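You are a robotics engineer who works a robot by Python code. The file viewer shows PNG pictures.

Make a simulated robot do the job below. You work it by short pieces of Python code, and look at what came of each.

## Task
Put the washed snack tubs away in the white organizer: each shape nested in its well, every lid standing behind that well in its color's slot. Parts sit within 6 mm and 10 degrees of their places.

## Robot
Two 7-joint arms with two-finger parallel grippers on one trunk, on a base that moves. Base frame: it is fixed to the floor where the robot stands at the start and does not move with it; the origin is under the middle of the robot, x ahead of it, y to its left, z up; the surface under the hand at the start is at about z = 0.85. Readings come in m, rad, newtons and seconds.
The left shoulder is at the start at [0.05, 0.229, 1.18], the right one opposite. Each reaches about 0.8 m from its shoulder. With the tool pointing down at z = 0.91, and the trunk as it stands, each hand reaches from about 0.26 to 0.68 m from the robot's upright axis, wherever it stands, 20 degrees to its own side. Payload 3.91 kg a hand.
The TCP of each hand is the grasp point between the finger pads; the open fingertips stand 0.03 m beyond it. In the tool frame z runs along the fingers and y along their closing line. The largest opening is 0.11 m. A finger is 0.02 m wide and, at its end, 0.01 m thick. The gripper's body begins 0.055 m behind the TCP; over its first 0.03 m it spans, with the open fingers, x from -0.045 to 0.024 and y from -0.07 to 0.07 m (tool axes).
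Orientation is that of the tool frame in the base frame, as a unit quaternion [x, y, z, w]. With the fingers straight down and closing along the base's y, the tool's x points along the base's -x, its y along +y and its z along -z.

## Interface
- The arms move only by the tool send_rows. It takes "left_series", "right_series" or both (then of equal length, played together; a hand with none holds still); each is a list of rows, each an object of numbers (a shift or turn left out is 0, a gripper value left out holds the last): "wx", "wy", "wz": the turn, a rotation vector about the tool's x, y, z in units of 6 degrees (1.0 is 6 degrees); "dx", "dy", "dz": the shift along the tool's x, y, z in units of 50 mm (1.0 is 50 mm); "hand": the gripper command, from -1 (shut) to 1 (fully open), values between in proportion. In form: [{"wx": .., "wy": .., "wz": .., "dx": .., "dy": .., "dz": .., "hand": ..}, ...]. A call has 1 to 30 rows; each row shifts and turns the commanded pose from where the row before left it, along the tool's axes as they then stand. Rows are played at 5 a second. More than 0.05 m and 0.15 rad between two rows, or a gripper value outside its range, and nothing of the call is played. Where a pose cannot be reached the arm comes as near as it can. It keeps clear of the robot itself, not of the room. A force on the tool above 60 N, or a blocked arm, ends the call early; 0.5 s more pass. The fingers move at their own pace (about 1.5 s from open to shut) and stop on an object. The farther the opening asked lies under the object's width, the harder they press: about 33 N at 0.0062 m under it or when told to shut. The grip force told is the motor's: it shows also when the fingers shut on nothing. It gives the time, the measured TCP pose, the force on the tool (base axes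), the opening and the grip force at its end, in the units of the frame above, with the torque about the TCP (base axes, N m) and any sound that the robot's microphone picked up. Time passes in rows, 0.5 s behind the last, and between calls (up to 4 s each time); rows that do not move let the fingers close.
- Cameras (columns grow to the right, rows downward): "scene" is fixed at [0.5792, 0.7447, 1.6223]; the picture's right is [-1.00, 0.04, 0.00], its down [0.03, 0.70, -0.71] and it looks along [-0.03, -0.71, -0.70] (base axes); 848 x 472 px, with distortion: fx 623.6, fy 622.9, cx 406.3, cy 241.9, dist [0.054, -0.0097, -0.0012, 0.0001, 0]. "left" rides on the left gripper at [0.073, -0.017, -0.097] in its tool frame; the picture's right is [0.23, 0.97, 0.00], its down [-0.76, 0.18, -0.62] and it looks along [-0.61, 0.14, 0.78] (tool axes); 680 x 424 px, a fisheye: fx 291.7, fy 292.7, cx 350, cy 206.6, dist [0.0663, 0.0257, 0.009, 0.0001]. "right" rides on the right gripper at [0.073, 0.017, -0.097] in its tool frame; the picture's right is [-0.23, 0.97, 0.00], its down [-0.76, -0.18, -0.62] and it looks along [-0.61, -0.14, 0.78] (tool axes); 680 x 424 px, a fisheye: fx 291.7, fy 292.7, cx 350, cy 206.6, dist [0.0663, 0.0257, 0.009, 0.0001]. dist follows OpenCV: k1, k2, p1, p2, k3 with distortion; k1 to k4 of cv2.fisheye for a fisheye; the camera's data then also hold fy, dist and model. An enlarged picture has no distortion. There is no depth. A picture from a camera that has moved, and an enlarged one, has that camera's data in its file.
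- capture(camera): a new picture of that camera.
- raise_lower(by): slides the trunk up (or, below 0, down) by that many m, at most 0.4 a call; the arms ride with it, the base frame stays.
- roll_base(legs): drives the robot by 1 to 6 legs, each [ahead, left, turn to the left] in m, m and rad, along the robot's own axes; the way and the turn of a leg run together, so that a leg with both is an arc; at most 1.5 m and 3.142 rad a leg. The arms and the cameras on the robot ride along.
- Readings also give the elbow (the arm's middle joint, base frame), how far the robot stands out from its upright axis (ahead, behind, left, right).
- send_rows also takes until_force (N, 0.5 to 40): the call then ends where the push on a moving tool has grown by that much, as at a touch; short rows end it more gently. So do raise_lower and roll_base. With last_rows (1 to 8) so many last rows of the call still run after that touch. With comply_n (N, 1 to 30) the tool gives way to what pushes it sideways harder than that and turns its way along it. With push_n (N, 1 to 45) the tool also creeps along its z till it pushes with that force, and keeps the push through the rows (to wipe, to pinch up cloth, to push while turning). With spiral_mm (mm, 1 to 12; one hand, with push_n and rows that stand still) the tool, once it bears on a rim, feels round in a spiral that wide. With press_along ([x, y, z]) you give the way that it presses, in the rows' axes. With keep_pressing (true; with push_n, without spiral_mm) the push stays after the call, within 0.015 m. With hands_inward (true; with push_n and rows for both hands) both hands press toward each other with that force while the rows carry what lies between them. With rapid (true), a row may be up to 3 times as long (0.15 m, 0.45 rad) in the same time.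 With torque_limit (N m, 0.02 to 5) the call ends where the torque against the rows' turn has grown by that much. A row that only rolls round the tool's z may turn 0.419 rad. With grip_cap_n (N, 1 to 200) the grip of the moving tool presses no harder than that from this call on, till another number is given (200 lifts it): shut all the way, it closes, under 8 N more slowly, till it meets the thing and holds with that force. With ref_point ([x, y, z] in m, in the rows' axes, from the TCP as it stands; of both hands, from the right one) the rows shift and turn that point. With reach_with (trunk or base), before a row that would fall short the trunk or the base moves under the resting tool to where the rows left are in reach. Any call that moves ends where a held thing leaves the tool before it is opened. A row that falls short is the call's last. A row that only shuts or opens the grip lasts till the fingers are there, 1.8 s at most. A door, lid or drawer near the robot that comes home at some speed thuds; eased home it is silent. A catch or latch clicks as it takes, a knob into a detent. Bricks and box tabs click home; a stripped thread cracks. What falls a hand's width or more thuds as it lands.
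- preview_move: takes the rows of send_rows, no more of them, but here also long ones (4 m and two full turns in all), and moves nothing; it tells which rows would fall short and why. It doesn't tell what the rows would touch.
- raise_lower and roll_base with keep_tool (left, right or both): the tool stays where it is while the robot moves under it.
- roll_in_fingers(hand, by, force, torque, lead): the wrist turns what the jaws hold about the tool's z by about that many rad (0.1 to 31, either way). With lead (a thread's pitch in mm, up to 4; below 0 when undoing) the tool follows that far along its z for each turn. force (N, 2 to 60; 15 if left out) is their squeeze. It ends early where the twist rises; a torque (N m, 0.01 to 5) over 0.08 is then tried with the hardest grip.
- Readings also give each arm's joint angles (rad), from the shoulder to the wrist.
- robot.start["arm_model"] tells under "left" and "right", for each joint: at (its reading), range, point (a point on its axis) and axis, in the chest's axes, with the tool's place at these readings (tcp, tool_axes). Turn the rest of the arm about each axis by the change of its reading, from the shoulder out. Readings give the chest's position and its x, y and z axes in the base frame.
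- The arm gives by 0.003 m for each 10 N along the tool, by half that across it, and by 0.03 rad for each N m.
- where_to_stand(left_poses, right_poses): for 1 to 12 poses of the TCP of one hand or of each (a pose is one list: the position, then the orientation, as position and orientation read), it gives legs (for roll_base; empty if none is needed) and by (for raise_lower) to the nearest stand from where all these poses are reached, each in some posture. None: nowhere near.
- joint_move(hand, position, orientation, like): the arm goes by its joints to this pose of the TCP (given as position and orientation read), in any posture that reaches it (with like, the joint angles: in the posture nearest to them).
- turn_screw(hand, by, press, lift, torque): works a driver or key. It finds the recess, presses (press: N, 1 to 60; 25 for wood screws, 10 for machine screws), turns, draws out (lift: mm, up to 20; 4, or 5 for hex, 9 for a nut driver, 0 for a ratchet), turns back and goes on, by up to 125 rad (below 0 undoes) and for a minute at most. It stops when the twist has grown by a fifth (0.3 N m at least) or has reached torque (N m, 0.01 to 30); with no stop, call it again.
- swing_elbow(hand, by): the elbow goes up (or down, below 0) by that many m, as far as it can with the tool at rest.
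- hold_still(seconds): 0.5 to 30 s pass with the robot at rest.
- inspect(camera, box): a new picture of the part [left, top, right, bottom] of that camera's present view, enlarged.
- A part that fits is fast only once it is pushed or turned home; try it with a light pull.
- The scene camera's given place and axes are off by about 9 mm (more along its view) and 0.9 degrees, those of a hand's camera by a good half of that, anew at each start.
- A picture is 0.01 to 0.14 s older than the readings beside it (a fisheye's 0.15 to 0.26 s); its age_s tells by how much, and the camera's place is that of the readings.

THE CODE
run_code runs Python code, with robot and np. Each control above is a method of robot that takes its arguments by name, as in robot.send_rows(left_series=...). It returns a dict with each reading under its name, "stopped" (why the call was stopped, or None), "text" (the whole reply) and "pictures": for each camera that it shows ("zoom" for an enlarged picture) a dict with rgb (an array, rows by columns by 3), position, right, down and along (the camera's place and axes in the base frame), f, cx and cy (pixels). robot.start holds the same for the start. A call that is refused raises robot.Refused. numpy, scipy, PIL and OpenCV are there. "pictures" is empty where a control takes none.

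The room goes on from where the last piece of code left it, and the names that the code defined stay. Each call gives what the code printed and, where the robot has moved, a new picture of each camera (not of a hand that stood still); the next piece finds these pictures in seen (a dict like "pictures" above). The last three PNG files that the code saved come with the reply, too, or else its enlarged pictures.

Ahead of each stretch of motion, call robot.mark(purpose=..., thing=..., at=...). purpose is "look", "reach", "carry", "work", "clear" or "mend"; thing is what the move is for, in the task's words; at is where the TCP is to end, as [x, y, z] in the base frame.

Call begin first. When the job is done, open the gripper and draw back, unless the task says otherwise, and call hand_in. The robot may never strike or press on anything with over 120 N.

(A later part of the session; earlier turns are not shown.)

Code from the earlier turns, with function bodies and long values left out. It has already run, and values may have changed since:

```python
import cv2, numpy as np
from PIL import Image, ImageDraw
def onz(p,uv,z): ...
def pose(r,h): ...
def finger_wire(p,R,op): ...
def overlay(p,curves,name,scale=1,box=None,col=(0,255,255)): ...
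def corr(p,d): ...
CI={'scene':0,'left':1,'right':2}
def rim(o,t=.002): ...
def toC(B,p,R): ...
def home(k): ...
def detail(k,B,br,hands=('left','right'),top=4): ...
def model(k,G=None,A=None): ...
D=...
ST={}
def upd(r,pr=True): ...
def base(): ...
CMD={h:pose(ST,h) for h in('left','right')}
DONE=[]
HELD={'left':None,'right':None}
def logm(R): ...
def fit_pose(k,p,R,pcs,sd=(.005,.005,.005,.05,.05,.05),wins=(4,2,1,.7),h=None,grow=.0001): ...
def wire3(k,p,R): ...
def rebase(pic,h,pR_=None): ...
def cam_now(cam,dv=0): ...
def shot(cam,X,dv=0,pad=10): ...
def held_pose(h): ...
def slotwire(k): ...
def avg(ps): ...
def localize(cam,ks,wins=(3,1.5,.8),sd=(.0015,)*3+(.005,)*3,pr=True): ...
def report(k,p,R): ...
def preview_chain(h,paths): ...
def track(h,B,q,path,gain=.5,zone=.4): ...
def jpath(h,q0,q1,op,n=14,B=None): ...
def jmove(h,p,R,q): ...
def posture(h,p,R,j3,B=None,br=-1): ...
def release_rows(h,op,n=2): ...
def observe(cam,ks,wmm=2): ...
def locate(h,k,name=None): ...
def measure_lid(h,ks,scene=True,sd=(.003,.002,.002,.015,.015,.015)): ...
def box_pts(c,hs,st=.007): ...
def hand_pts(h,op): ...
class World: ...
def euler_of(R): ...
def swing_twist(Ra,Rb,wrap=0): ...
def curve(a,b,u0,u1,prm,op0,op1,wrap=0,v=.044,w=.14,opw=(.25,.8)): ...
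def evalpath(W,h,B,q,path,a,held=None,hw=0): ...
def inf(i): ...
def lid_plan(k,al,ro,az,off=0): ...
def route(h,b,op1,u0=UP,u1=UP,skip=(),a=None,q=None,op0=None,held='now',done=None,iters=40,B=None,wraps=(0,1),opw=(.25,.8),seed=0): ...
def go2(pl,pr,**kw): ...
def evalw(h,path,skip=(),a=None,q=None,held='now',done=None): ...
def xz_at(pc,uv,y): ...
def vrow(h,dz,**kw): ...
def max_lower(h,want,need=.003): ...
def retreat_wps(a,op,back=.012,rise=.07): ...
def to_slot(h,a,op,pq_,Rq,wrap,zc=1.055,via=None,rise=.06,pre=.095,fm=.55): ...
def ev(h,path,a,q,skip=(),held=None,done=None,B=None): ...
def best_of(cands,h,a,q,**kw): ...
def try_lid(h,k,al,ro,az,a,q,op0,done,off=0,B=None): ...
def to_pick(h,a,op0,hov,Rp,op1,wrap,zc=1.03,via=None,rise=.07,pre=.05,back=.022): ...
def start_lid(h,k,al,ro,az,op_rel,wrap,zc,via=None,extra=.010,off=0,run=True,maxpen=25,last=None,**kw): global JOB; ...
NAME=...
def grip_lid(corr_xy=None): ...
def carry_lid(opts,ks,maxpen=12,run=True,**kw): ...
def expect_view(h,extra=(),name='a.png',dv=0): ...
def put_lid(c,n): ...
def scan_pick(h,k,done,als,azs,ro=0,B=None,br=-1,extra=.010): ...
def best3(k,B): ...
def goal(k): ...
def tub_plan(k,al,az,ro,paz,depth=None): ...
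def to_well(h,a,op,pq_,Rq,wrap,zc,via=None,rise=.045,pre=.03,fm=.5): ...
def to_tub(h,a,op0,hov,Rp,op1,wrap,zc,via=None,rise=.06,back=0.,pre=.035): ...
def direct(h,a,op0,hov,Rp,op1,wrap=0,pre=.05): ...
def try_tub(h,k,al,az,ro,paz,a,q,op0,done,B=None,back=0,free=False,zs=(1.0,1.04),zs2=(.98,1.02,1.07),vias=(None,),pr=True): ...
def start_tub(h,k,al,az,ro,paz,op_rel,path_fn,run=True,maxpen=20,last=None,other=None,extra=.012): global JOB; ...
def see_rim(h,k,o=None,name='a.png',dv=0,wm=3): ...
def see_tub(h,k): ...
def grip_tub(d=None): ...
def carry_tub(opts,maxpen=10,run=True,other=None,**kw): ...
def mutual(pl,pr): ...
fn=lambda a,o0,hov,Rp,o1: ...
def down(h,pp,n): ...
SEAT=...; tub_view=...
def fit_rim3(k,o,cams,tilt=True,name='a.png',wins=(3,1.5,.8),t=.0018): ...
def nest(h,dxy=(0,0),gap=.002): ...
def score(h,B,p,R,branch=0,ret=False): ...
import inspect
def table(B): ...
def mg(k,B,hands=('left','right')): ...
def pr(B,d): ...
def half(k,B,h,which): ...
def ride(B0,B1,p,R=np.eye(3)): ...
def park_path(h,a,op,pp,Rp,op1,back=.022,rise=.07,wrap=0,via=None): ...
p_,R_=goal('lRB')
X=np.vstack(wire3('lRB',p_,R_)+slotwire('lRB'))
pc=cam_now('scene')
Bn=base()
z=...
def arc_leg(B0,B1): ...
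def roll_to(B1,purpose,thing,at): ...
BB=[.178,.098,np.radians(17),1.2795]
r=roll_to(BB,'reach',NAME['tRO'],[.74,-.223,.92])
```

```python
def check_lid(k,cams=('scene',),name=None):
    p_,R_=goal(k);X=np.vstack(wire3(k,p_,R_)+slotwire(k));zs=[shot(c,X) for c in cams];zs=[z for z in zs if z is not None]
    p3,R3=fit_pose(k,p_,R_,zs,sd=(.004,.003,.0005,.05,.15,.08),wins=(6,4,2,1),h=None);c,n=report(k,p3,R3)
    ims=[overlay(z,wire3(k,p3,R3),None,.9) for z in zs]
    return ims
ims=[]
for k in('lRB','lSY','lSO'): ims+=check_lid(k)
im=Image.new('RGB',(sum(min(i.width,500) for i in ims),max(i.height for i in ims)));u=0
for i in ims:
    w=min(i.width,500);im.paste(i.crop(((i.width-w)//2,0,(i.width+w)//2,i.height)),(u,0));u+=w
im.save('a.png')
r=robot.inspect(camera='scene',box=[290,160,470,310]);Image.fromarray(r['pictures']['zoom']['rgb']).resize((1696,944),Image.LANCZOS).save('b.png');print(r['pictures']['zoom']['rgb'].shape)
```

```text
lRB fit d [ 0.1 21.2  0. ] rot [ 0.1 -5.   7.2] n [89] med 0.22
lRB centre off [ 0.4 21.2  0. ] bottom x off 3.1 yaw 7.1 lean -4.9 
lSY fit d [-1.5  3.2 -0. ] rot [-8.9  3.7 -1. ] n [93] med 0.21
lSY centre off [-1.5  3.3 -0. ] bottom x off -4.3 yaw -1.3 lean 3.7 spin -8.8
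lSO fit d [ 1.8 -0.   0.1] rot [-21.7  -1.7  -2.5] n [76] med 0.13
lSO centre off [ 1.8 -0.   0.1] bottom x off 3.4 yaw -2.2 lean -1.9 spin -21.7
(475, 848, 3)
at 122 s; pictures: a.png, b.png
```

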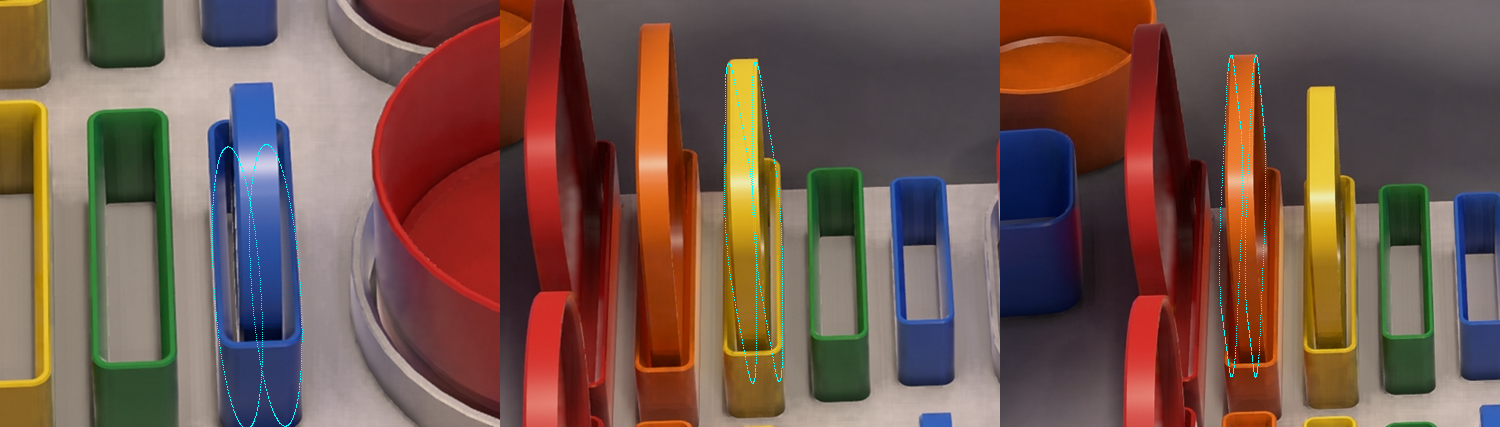

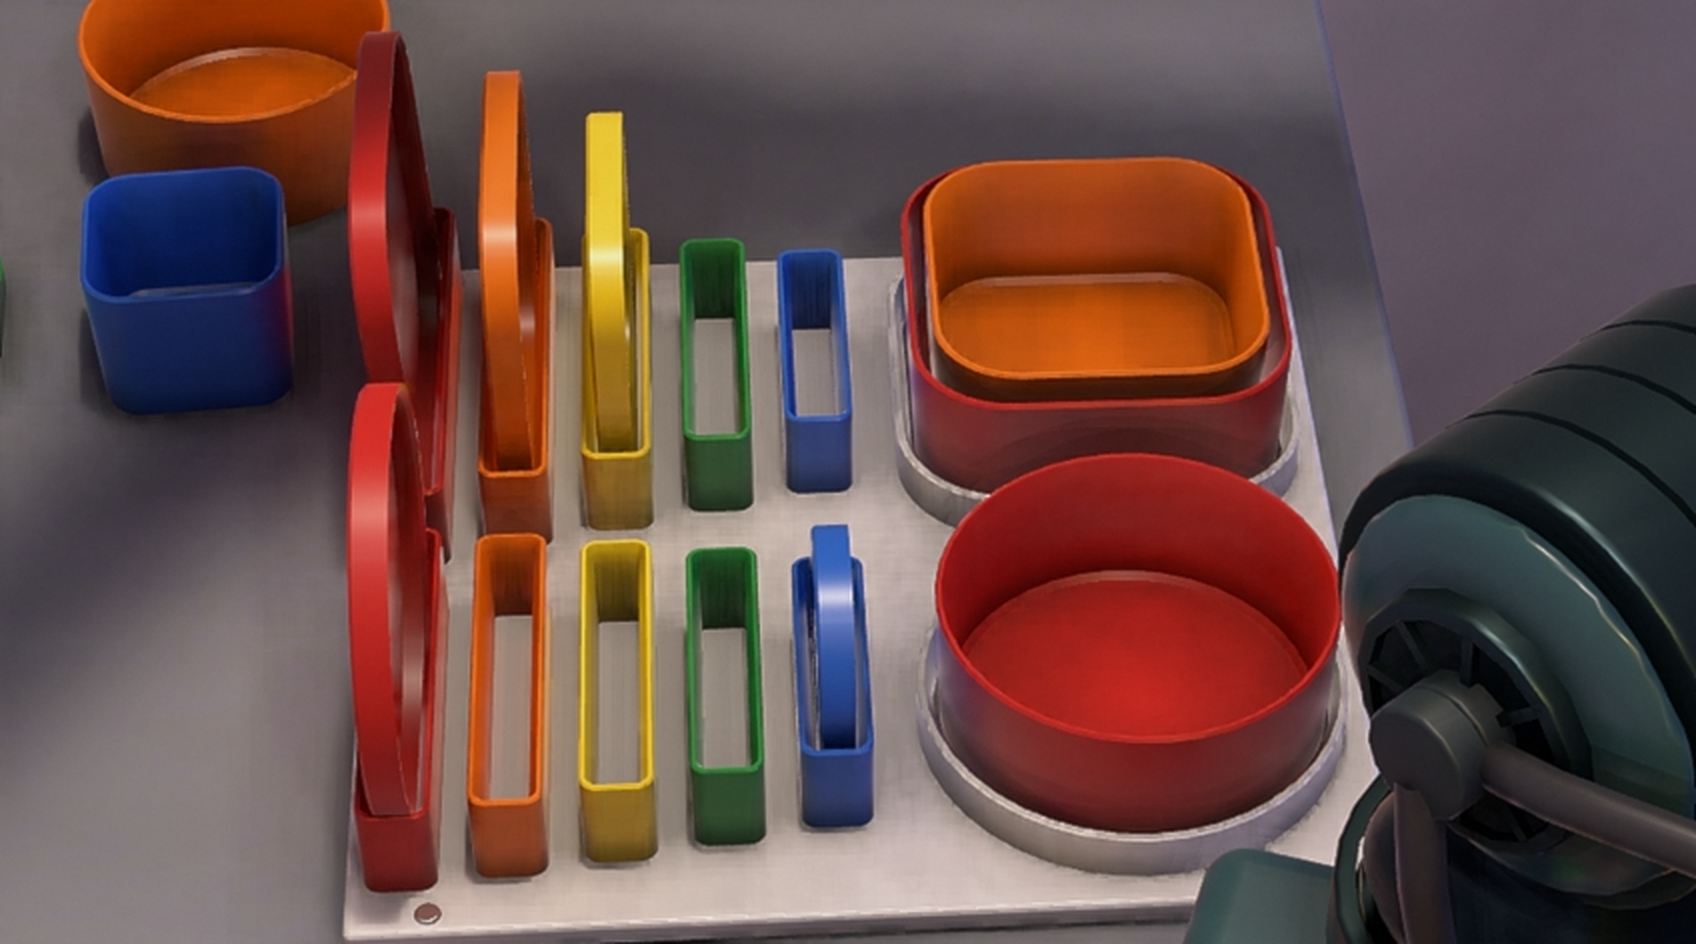

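```python
h='right';a=CMD[h];q0=np.array(ST['right_joint angles']);print(euler_of(a[1]))
outs={}
for al,az,paz in((20,-135,-135),(20,-110,-120),(25,-100,-115),(20,-90,-135),(25,-90,-110)):
    outs[al,az,paz]=try_tub(h,'tRO',al,az,0,paz,a,q0,.11,DONE,free=True,zs2=(.98,1.02))
a2,q2,_,_=outs[20,-110,-120]
for al,az,paz in((30,0,-90),(30,-10,-110),(30,-30,-110),(35,-30,-110),(30,-45,-110),(35,-45,-100)):
    try_tub(h,'tRY',al,az,0,paz,a2,q2,.104,DONE+['tRO'],zs=(1.02,1.06),zs2=(1.02,1.06))
```

```text
[ 0.      0.     19.2882]
tRO right (20, -135, 0, -135) clr pick/place 19 5 
   n=19 pen=0.2 clr=[13.0, 40.0, 286.0] mg=0.32 q4=1.19 ey=-0.301 q=[1.36, 0.97, -1.79, 1.19, -1.63, 1.5, -0.26] opt=(0,) 
   n=14 pen=518.3 clr=[16.0, 0.0, 223.0] mg=0.33 q4=1.16 ey=-0.318 q=[1.4, 0.66, -1.82, 2.11, -1.59, 1.54, 0.95] opt=(0, 1.02, None)
tRO right (20, -110, 0, -120) clr pick/place 28 5 
   n=16 pen=0.2 clr=[14.0, 40.0, 286.0] mg=0.32 q4=1.21 ey=-0.312 q=[1.35, 1.02, -1.78, 1.34, -1.79, 1.46, -0.55] opt=(0,) 
   n=14 pen=504.9 clr=[21.0, 0.0, 211.0] mg=0.3 q4=1.31 ey=-0.321 q=[1.39, 0.62, -1.82, 2.12, -1.64, 1.6, 0.76] opt=(0, 1.02, None)
tRO right (25, -100, 0, -115) clr pick/place 26 5 
   n=15 pen=0.1 clr=[13.0, 40.0, 286.0] mg=0.32 q4=1.21 ey=-0.306 q=[1.37, 0.99, -1.82, 1.38, -1.88, 1.48, -0.64] opt=(0,) 
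   n=14 pen=506.0 clr=[21.0, 0.0, 192.0] mg=0.24 q4=1.35 ey=-0.312 q=[1.44, 0.53, -1.89, 2.06, -1.58, 1.63, 0.69] opt=(0, 1.02, None)
tRO right (20, -90, 0, -135) clr pick/place 40 5 
   n=14 pen=0.2 clr=[13.0, 40.0, 287.0] mg=0.32 q4=1.22 ey=-0.323 q=[1.34, 1.07, -1.76, 1.46, -1.91, 1.4, -0.8] opt=(0,) 
   n=14 pen=504.0 clr=[21.0, 0.0, 223.0] mg=0.27 q4=1.43 ey=-0.327 q=[1.34, 0.67, -1.76, 2.11, -1.61, 1.59, 0.95] opt=(0, 1.02, None)
tRO right (25, -90, 0, -110) clr pick/place 32 5 
   n=14 pen=0.1 clr=[13.0, 40.0, 287.0] mg=0.32 q4=1.22 ey=-0.314 q=[1.36, 1.03, -1.81, 1.45, -1.96, 1.45, -0.75] opt=(0,) 
   n=14 pen=505.1 clr=[20.0, 0.0, 188.0] mg=0.23 q4=1.43 ey=-0.318 q=[1.44, 0.52, -1.89, 2.07, -1.6, 1.65, 0.63] opt=(0, 1.02, None)
tRY right (30, 0, 0, -90) clr pick/place 40 5 
   n=21 pen=0.1 clr=[7.0, 40.0, 211.0] mg=0.31 q4=0.76 ey=-0.295 q=[1.32, 0.72, -1.78, 0.76, -1.66, 0.69, -2.69] opt=(0, 1.06) 
   n=18 pen=0.0 clr=[36.0, 4.0, 164.0] mg=0.18 q4=0.72 ey=-0.289 q=[1.54, 0.37, -2.02, 2.08, -1.6, 1.67, 0.43] opt=(0, 1.06, None)
tRY right (30, -10, 0, -110) clr pick/place 37 5 
   n=20 pen=0.1 clr=[7.0, 40.0, 211.0] mg=0.34 q4=0.76 ey=-0.286 q=[1.34, 0.69, -1.83, 0.76, -1.77, 0.74, -2.41] opt=(0, 1.06) 
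   n=19 pen=0.0 clr=[40.0, 4.0, 173.0] mg=0.19 q4=0.71 ey=-0.271 q=[1.54, 0.43, -1.99, 2.01, -1.48, 1.62, 0.62] opt=(0, 1.06, None)
tRY right (30, -30, 0, -110) clr pick/place 35 5 
   n=18 pen=0.1 clr=[7.0, 40.0, 210.0] mg=0.32 q4=0.63 ey=-0.269 q=[1.35, 0.57, -1.88, 0.63, -1.84, 0.88, -2.02] opt=(0, 1.06) 
   n=18 pen=0.1 clr=[39.0, 4.0, 173.0] mg=0.21 q4=0.58 ey=-0.247 q=[1.55, 0.43, -2.01, 2.01, -1.47, 1.6, 0.62] opt=(0, 1.06, None)
tRY right (35, -30, 0, -110) clr pick/place 36 5 
   n=18 pen=0.1 clr=[7.0, 40.0, 210.0] mg=0.31 q4=0.76 ey=-0.267 q=[1.38, 0.6, -1.96, 0.76, -1.97, 0.84, -1.83] opt=(0, 1.06) 
   n=18 pen=0.0 clr=[39.0, 4.0, 159.0] mg=0.16 q4=0.72 ey=-0.242 q=[1.57, 0.36, -2.05, 1.94, -1.39, 1.62, 0.59] opt=(0, 1.06, None)
tRY right (30, -45, 0, -110) clr pick/place 27 5 
   n=18 pen=0.2 clr=[7.0, 40.0, 210.0] mg=0.3 q4=0.35 ey=-0.257 q=[1.32, 0.4, -1.88, 0.35, -1.79, 0.98, -1.9] opt=(0, 1.06) 
   n=18 pen=8.2 clr=[31.0, 4.0, 173.0] mg=0.1 q4=0.13 ey=-0.231 q=[1.57, 0.42, -2.03, 2.01, -1.46, 1.58, 0.61] opt=(0, 1.06, None)
tRY right (35, -45, 0, -100) clr pick/place 28 5 
   n=18 pen=0.1 clr=[7.0, 40.0, 210.0] mg=0.29 q4=0.52 ey=-0.252 q=[1.35, 0.45, -1.96, 0.52, -1.9, 0.97, -1.7] opt=(0, 1.06) 
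   n=18 pen=0.1 clr=[32.0, 4.0, 150.0] mg=0.2 q4=0.45 ey=-0.225 q=[1.6, 0.3, -2.09, 1.97, -1.44, 1.62, 0.51] opt=(0, 1.06, None)
at 122 s; pictures: none, as the robot has not moved
```

```python
h='right'
o=try_tub(h,'tRO',20,-110,0,-125,a,q0,.11,DONE,free=True,zs2=(1.0,1.03,1.08),vias=(None,(.58,-.16),(.55,-.18)))
start_tub(h,'tRO',20,-110,0,-125,.11,lambda a,op0,hov,Rp,op1:direct(h,a,op0,hov,Rp,op1,0,pre=.06))
```

```text
tRO right (20, -110, 0, -125) clr pick/place 28 5 
   n=16 pen=0.2 clr=[14.0, 40.0, 286.0] mg=0.32 q4=1.21 ey=-0.312 q=[1.35, 1.02, -1.78, 1.34, -1.79, 1.46, -0.55] opt=(0,) 
   n=16 pen=3.3 clr=[33.0, 4.0, 214.0] mg=0.2 q4=1.31 ey=-0.326 q=[1.46, 0.61, -1.89, 2.12, -1.6, 1.53, 0.82] opt=(0, 1.08, None)
n=18 pen=0.1 clr=[14.0, 40.0, 285.0] mg=0.32 q4=1.19 ey=-0.313 q=[1.37, 1.01, -1.8, 1.34, -1.78, 1.45, -0.55]
   hand [40, 40, 40, 40, 40, 40, 40, 40, 40, 40, 40, 40, 40, 40, 40, 38, 19, 13]
preview: every row is in reach 
t=125.8 right stopped=None p=[ 0.7419 -0.2233  0.9394] err=[ 1.3 -1.4  2.2] rot=[-0.02 -0.05  0.  ] F=[1.1, -0.6, 0.1] open=0.1041 grip=0.1 q=[ 1.31  1.02 -1.7   1.34 -1.83  1.49 -0.56] E=[0.5261, -0.3044, 1.2299] chest=[0.1775, 0.0978, 1.2771]
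  > right joints allow a turn about the tool's z of: [3.491, -2.443]
tRO right rim d [-4.3  0.  -4.1]  n 150 med 0.15
at 126 s; pictures: scene, right, a.png
```

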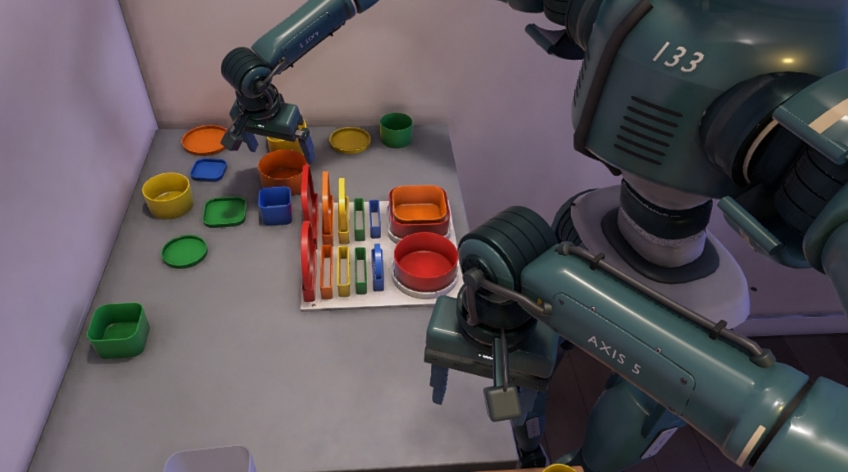

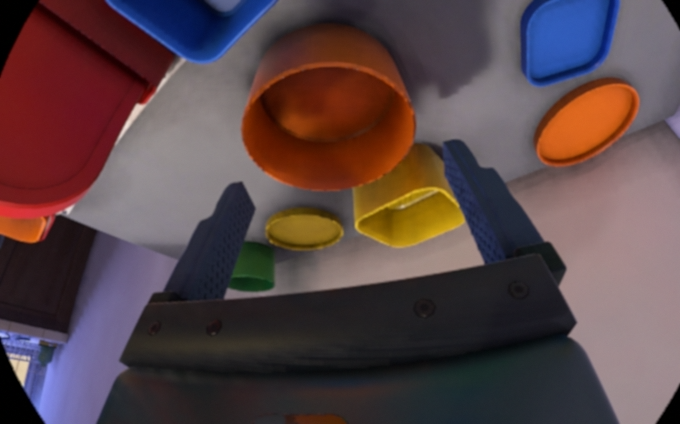

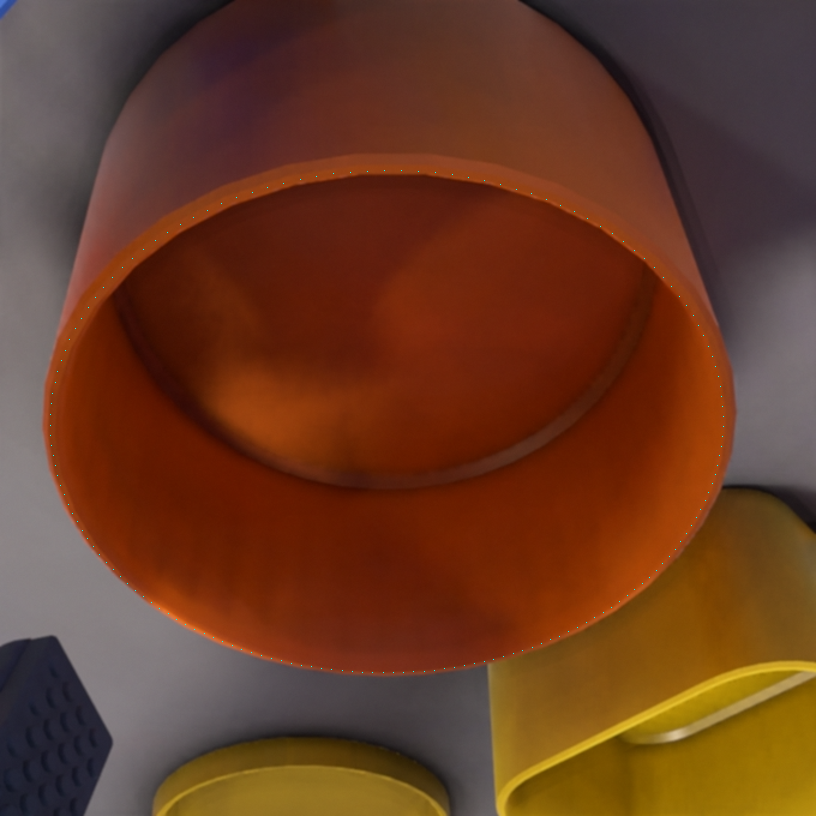

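```python
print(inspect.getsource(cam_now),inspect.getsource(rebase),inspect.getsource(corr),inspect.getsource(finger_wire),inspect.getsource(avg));print(D,CI)
p,R=CMD['right'];fw=finger_wire(p,R,.104);X=np.vstack(list(fw)+[rim(model('tRO'))[0]]);z=shot('scene',X,pad=8);overlay(z,list(fw)+[rim(model('tRO'),.0018)[0]],'a.png',1.9)
see_rim('scene','tRO',name=None)
for k in('tSY',): see_rim('right',k,name=None)
for k in('lSB','lRO','lRY'):
    p1,R1=locate('right',k);print(k,((p1-home(k)[0])*1000).round(1))
```

```text
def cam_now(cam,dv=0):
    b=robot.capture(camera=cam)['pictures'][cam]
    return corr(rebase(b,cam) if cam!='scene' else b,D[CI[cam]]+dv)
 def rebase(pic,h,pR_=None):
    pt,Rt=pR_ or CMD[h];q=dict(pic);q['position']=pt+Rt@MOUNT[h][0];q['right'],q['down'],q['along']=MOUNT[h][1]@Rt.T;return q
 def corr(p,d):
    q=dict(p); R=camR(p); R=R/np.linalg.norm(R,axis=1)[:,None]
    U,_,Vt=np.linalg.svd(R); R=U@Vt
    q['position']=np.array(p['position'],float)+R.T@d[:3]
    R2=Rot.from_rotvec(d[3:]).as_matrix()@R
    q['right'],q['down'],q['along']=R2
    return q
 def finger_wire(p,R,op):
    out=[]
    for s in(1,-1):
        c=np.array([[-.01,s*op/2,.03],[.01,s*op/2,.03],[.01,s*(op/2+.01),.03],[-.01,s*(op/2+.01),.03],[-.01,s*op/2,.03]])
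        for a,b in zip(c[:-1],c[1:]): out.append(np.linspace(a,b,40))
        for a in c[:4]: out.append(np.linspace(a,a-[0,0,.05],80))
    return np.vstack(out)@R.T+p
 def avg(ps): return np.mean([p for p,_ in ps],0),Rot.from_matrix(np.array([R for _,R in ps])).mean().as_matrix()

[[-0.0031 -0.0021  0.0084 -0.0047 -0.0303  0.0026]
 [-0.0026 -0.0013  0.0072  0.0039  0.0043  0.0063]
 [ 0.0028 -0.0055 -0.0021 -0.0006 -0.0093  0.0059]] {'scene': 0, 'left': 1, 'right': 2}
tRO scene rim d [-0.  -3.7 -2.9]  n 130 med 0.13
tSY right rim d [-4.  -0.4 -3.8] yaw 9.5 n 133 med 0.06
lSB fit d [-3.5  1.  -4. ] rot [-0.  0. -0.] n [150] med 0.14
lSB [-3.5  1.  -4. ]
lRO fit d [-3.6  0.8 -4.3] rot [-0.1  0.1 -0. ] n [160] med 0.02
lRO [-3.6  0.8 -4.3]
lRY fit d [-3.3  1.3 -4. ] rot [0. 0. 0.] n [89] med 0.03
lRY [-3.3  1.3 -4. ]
at 126 s; pictures: a.png
```

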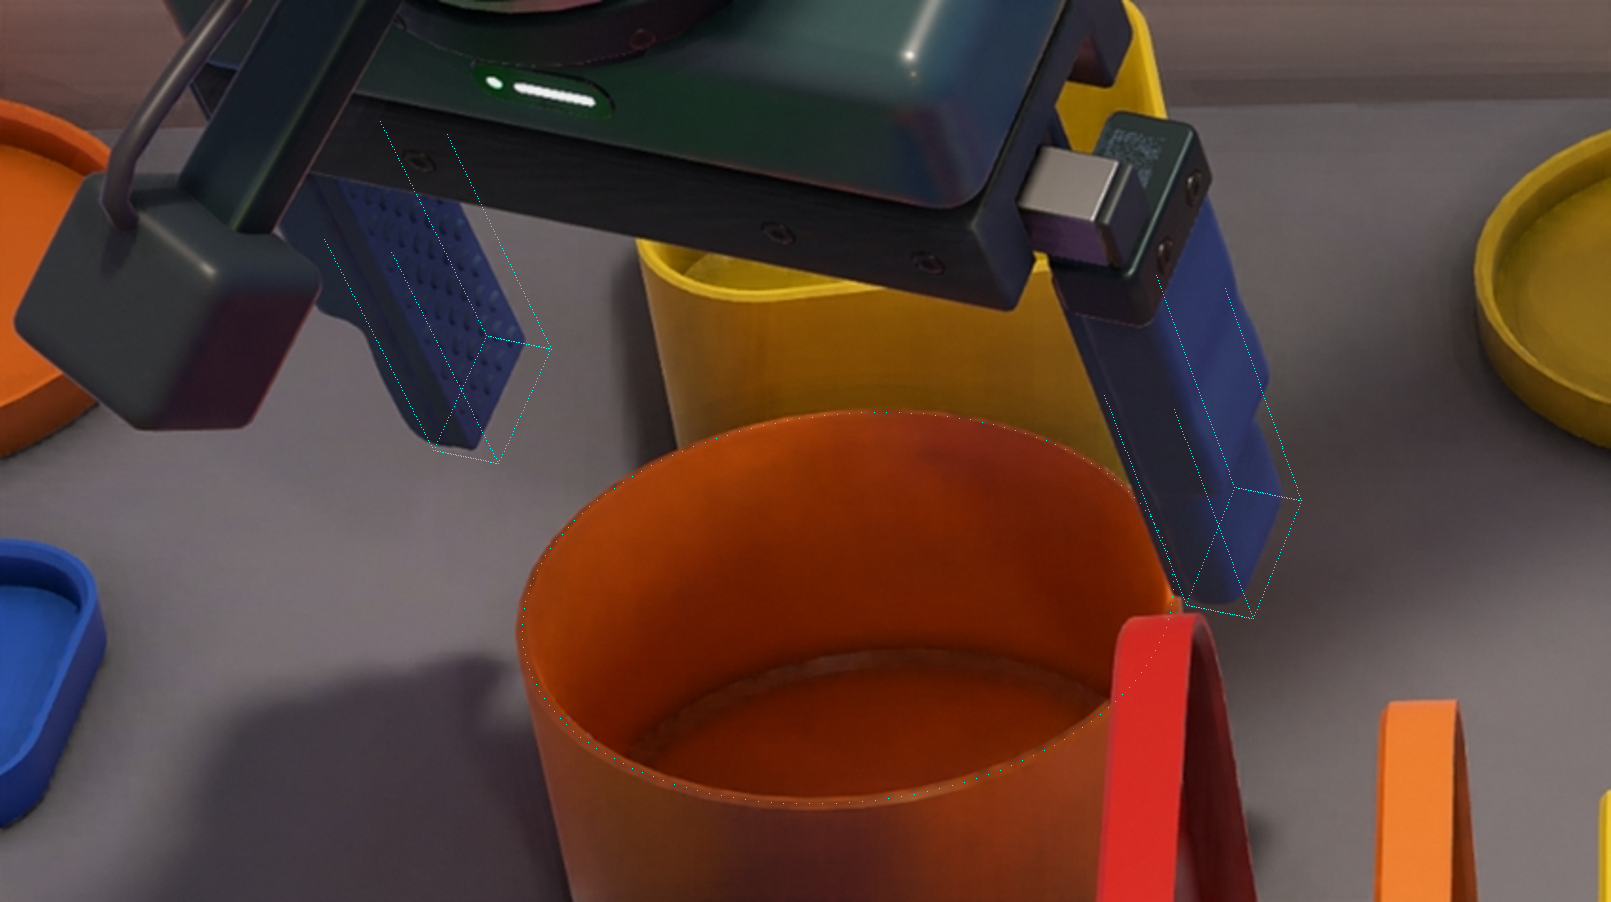

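```python
def shift_cmd(h,d): CMD[h]=(CMD[h][0]+np.array(d)/1000,CMD[h][1])
shift_cmd('right',[3.6,-.7,3.6])
ok=grip_tub(np.zeros(3));print(ok)
if ok:
    o=see_rim('right','tRO')
```

```text
t=127.3 right stopped=None p=[ 0.7403 -0.2234  0.9161] err=[-0.3 -1.5 -1.1] rot=[-0.02 -0.05  0.  ] F=[0.3, 0.0, 0.8] open=0.1041 grip=0.1 q=[ 1.26  1.   -1.71  1.3  -1.83  1.44 -0.56] E=[0.527, -0.2996, 1.2198] chest=[0.1775, 0.0977, 1.2771]
  > right joints allow a turn about the tool's z of: [3.491, -2.443]
t=128.1 right stopped=None p=[ 0.7404 -0.2233  0.9163] err=[-0.2 -1.4 -0.9] rot=[-0.04 -0.21  0.03] F=[0.0, 0.0, 0.1] open=0.0908 grip=32.7 q=[ 1.26  1.   -1.71  1.31 -1.83  1.44 -0.56] E=[0.527, -0.2996, 1.2198] chest=[0.1775, 0.0977, 1.2771]
  > right joints allow a turn about the tool's z of: [3.491, -2.443]
True
tRO right rim d [-0.7 -0.1  1.3]  n 146 med 0.13
at 128 s; pictures: scene, right, a.png
```

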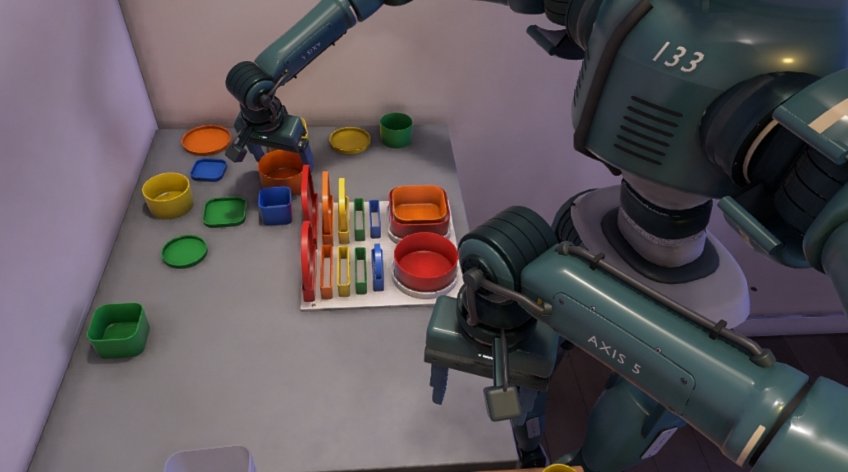

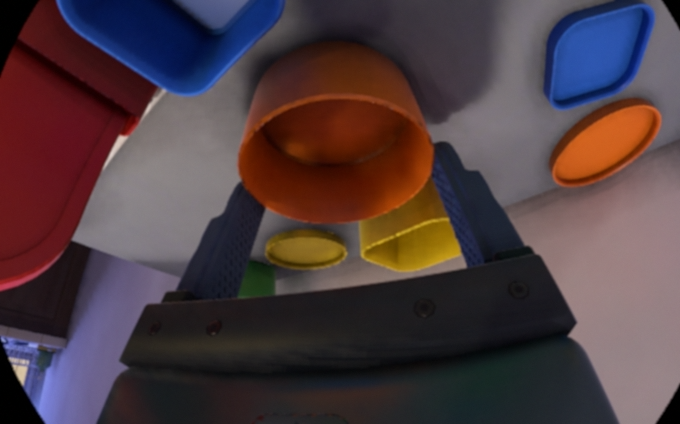

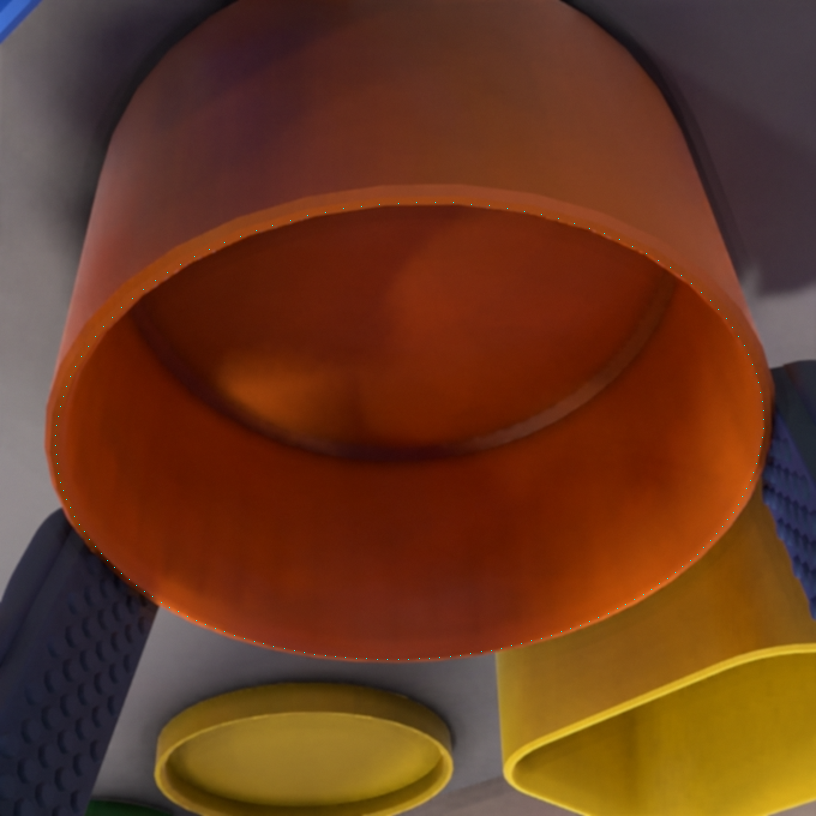

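```python
opts=[(0,zc,v) for zc in(1.03,1.06,1.08) for v in(None,(.6,-.15),(.57,-.16))]
carry_tub(opts,run=False,rise=.08,pre=.04)
ok=carry_tub(opts,rise=.08,pre=.04,maxpen=3)
if ok:
    dv=localize('right',['sRG','sRY','sRO']);tub_view('right')
```

```text
n=16 pen=0.1 clr=[24.0, 4.0, 214.0] mg=0.2 q4=1.31 ey=-0.35 q=[1.4, 0.63, -1.82, 2.12, -1.62, 1.58, 0.82] opt=(0, 1.06, (0.6, -0.15))
n=16 pen=0.1 clr=[24.0, 4.0, 214.0] mg=0.2 q4=1.31 ey=-0.35 q=[1.4, 0.63, -1.82, 2.12, -1.62, 1.58, 0.82] opt=(0, 1.06, (0.6, -0.15))
preview: every row is in reach 
t=131.5 right stopped=None p=[0.488  0.0338 0.9743] err=[-3.6 -1.5 -1.6] rot=[ 0.15 -0.25  0.  ] F=[0.5, 0.0, -0.4] open=0.0908 grip=32.8 q=[ 1.3   0.65 -1.7   2.14 -1.66  1.68  0.83] E=[0.5731, -0.2067, 1.1963] chest=[0.1771, 0.0951, 1.2692]
  > right joints allow a turn about the tool's z of: [2.094, -3.84]
localize right [0. 0. 0.] [0. 0. 0.] [0] med 0.0
at 132 s; pictures: scene, right, a.png
```

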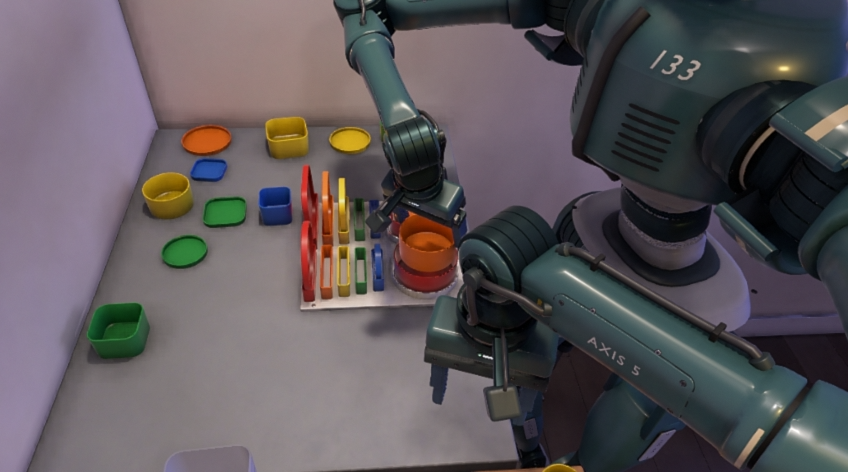

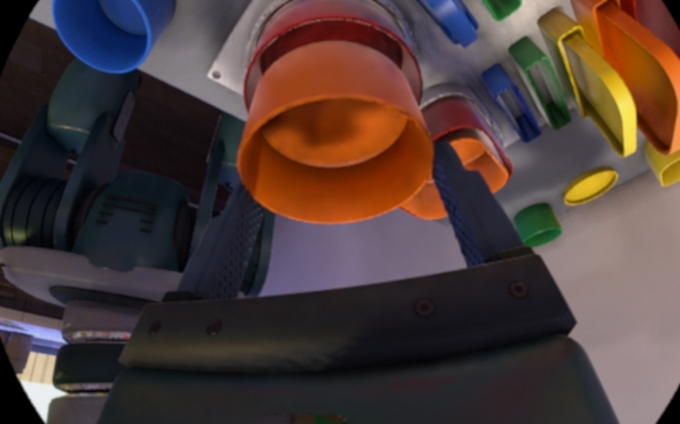

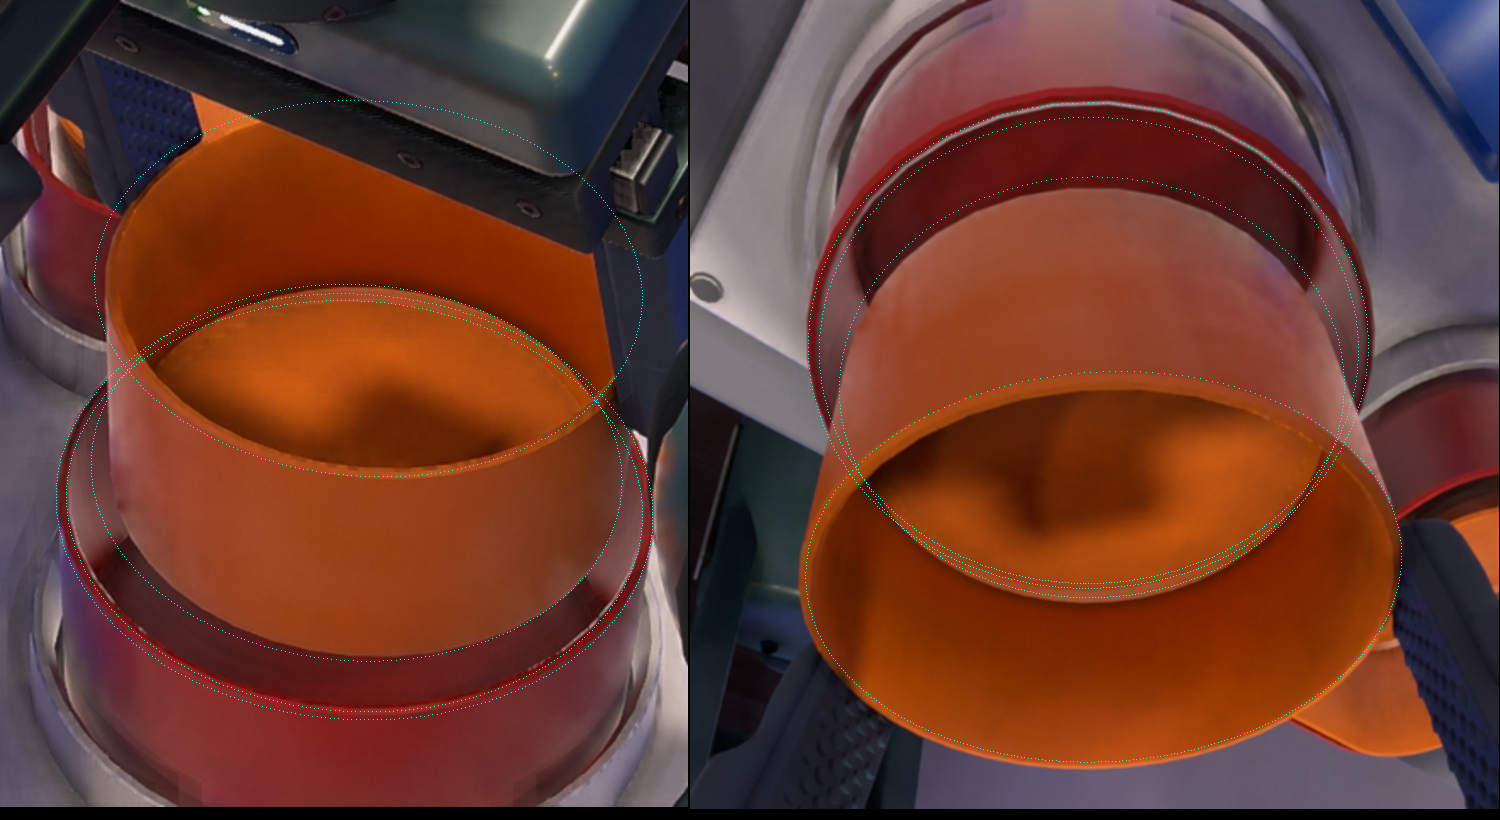

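```python
def tub_offset(h,cams=None):
    k=HELD[h][0];pl,Rl=held_pose(h);prev='t'+k[1]+'ROYGB'['ROYGB'.index(k[2])-1];oh=dict(model(k),x=pl[0],y=pl[1],z=pl[2],yaw=np.arctan2(Rl[1,0],Rl[0,0]));out=[]
    a=fit_rim3(k,oh,[(h,0)],tilt=False,name=None,wins=(4,2,1));b=fit_rim3(prev,SEAT[prev],[(h,0)],tilt=False,name='b.png',wins=(4,2,1))
    d=np.array([SEAT[prev]['x'],SEAT[prev]['y']])+b[:2]-pl[:2]-a[:2];print('hand camera: move by',(d*1000).round(1),'height err',round((a[2]-b[2])*1000,1),'yaw',np.degrees(SEAT[prev]['yaw']+b[5]-oh['yaw']-a[5]).round(1))
    return d,a,b
d,a_,b_=tub_offset('right')
k='tRO';pl,Rl=held_pose('right');oh=dict(model(k),x=pl[0],y=pl[1],z=pl[2]);print(pl,SEAT['tRR'])
fit_rim3(k,oh,[('scene',0)],tilt=False,name='a.png');fit_rim3('tRR',SEAT['tRR'],[('scene',0)],tilt=False,name=None)
print(localize('right',['sSB','sSG']))
```

```text
tRO rim off [-0.5  0.3  1.5] rot [-0. -0.  0.] [138]
tRR rim off [3.1 3.2 7.6] rot [-0.  0. -0.] [28]
hand camera: move by [3.6 2.8] height err -6.2 yaw 125.0
[0.4911 0.0346 0.9084] {'x': np.float64(0.49107001257315186), 'y': np.float64(0.034612562702307476), 'yaw': np.float64(0.012217304763960306), 'round': True, 'col': 'R', 'w': np.float64(0.10393831108600925), 'r': np.float64(0.02572094813999058), 'h': np.float64(0.043895593701619974), 'z': 0.8565}
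tRO rim off [-2.5  0.6  0.2] rot [-0.  0.  0.] [82]
tRR rim off [0.1 3.6 5. ] rot [-0.  0. -0.] [69]
localize right [-0.2  0.2  2.3] [ 0.57 -0.72  0.68] [41, 33] med 0.11
[-0.0002  0.0002  0.0023  0.0099 -0.0125  0.0119]
at 132 s; pictures: b.png, a.png
```

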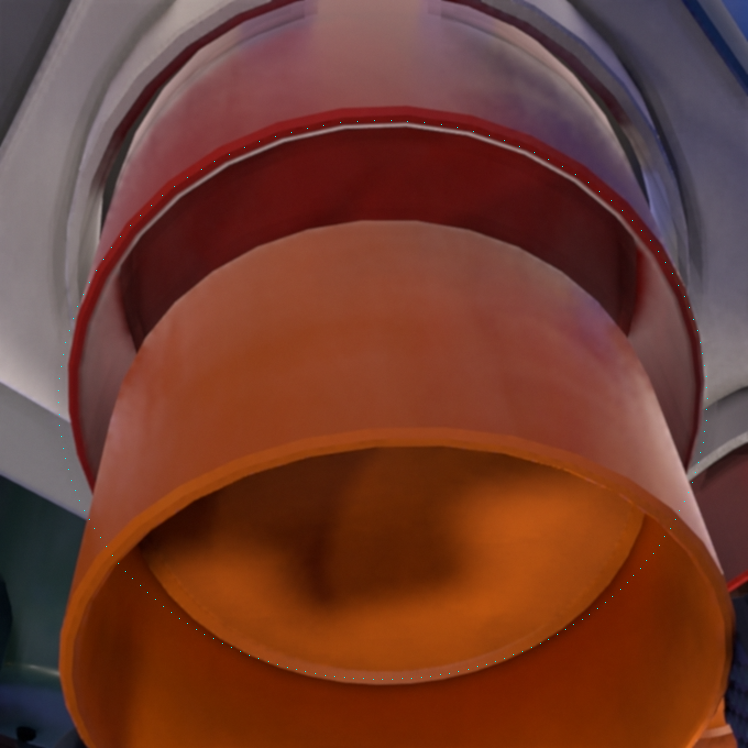

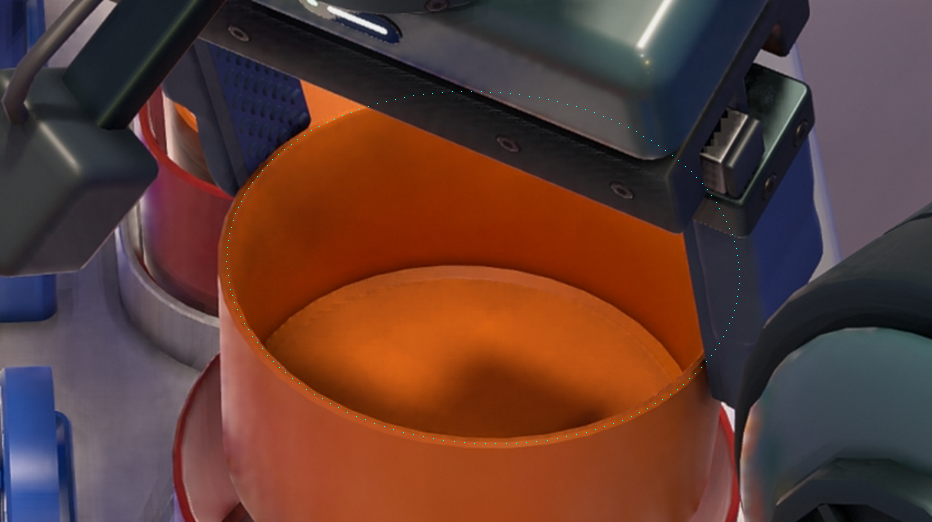

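```python
shift_cmd('right',[-2.7,-1.4,-1.0]);r=nest('right',(.0027,.0014));tub_view('right')
```

```text
lower 0.0409
t=134.1 right stopped=stopped in row 9 (right hand): the force on the tool changed by as much as was asked; the commanded pose now lies on the row's line, as far along as the tool got p=[0.4931 0.0348 0.9363] err=[ 1.5 -0.5  2.3] rot=[ 0.15 -0.25  0.  ] F=[0.6, 0.7, 1.0] open=0.0908 grip=33.3 q=[ 1.23  0.64 -1.75  2.07 -1.75  1.62  0.79] E=[0.5721, -0.2024, 1.18] chest=[0.1769, 0.0951, 1.2692]
  > right joints allow a turn about the tool's z of: [2.269, -3.665]
  > stopped in row 9 (right hand): the force on the tool changed by as much as was asked; the commanded pose now lies on the row's line, as far along as the tool got
at 134 s; pictures: scene, right, a.png
```

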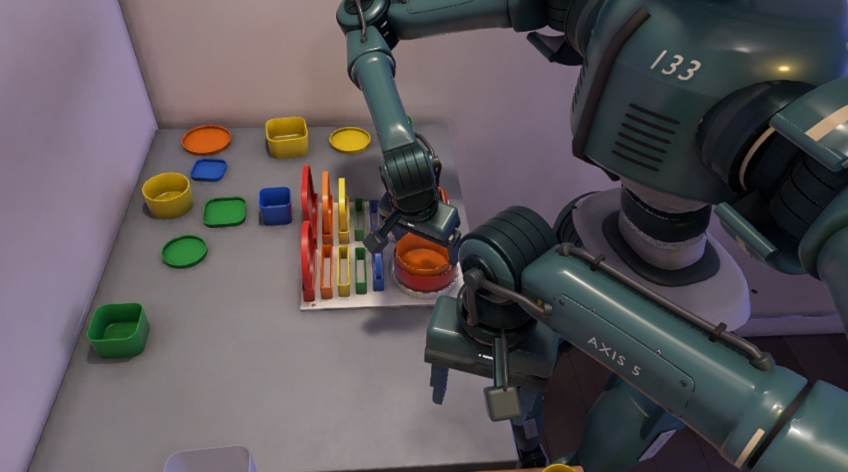

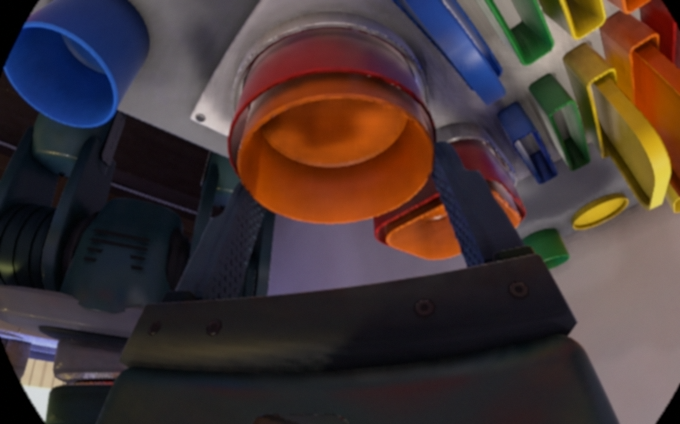

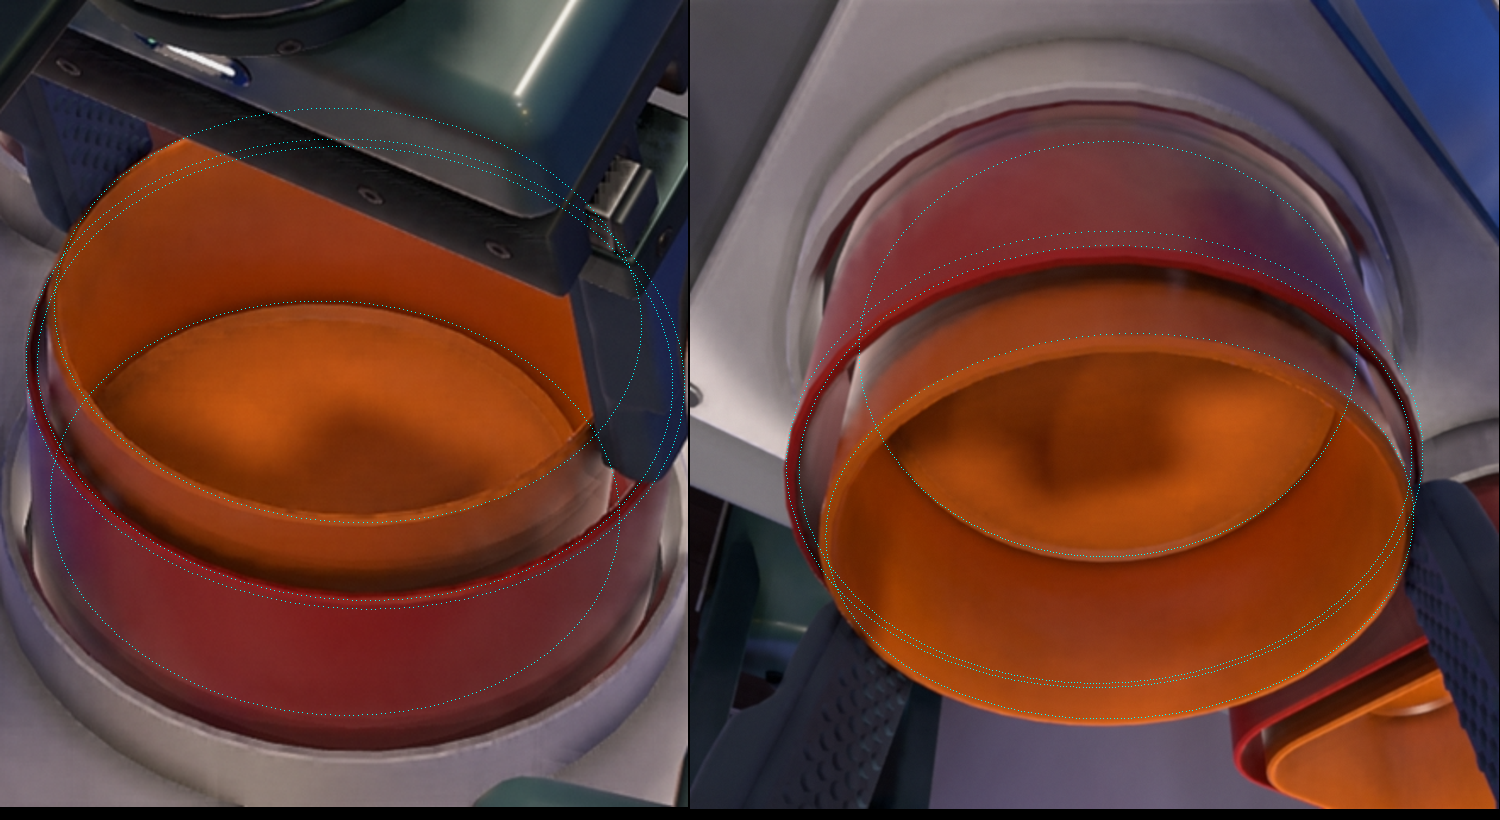

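```python
h='right';HELD[h]=None;DONE.append('tRO')
WF=.003;FLOOR=.0024
_goal0=goal
def goal(k):
    p,R=_goal0(k)
    return (p+[0,0,WF],R) if k[0]=='t' else (p,R)
for k in('tRR','tSR','tSO','tRO'): SEAT[k]['z']=goal(k)[0][2]
a=CMD[h];q0=np.array(ST['right_joint angles'])
for al,az,paz in((30,-10,-110),(35,-30,-110),(30,-25,-115),(30,-20,-125)):
    try_tub(h,'tRY',al,az,0,paz,a,q0,.104,DONE,zs=(1.04,1.07,1.1),zs2=(1.04,1.07))
```

```text
tRY right (30, -10, 0, -110) clr pick/place 37 3 
   n=20 pen=0.0 clr=[5.0, 40.0, 216.0] mg=0.24 q4=0.78 ey=-0.29 q=[1.34, 0.7, -1.77, 0.78, -1.81, 0.77, -2.4] opt=(0, 1.1) 
   n=19 pen=0.2 clr=[40.0, 4.0, 173.0] mg=0.14 q4=0.74 ey=-0.276 q=[1.56, 0.43, -1.98, 2.01, -1.45, 1.62, 0.62] opt=(0, 1.07, None)
tRY right (35, -30, 0, -110) clr pick/place 36 3 
   n=18 pen=0.0 clr=[5.0, 40.0, 215.0] mg=0.28 q4=0.78 ey=-0.269 q=[1.38, 0.62, -1.91, 0.78, -2.01, 0.87, -1.83] opt=(0, 1.04) 
   n=18 pen=0.9 clr=[39.0, 4.0, 159.0] mg=0.12 q4=0.74 ey=-0.247 q=[1.59, 0.35, -2.05, 1.94, -1.37, 1.63, 0.59] opt=(0, 1.07, None)
tRY right (30, -25, 0, -115) clr pick/place 35 3 
   n=19 pen=0.0 clr=[4.0, 40.0, 215.0] mg=0.29 q4=0.7 ey=-0.275 q=[1.36, 0.62, -1.82, 0.7, -1.88, 0.87, -2.09] opt=(0, 1.04) 
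   n=18 pen=0.0 clr=[40.0, 4.0, 178.0] mg=0.16 q4=0.66 ey=-0.255 q=[1.56, 0.45, -1.98, 2.0, -1.42, 1.6, 0.67] opt=(0, 1.07, None)
tRY right (30, -20, 0, -125) clr pick/place 35 3 
   n=19 pen=0.0 clr=[5.0, 40.0, 215.0] mg=0.3 q4=0.74 ey=-0.279 q=[1.35, 0.65, -1.81, 0.74, -1.87, 0.84, -2.18] opt=(0, 1.04) 
   n=19 pen=0.0 clr=[40.0, 4.0, 190.0] mg=0.15 q4=0.7 ey=-0.259 q=[1.55, 0.49, -1.97, 1.98, -1.38, 1.57, 0.77] opt=(0, 1.07, None)
at 134 s; pictures: none, as the robot has not moved
```

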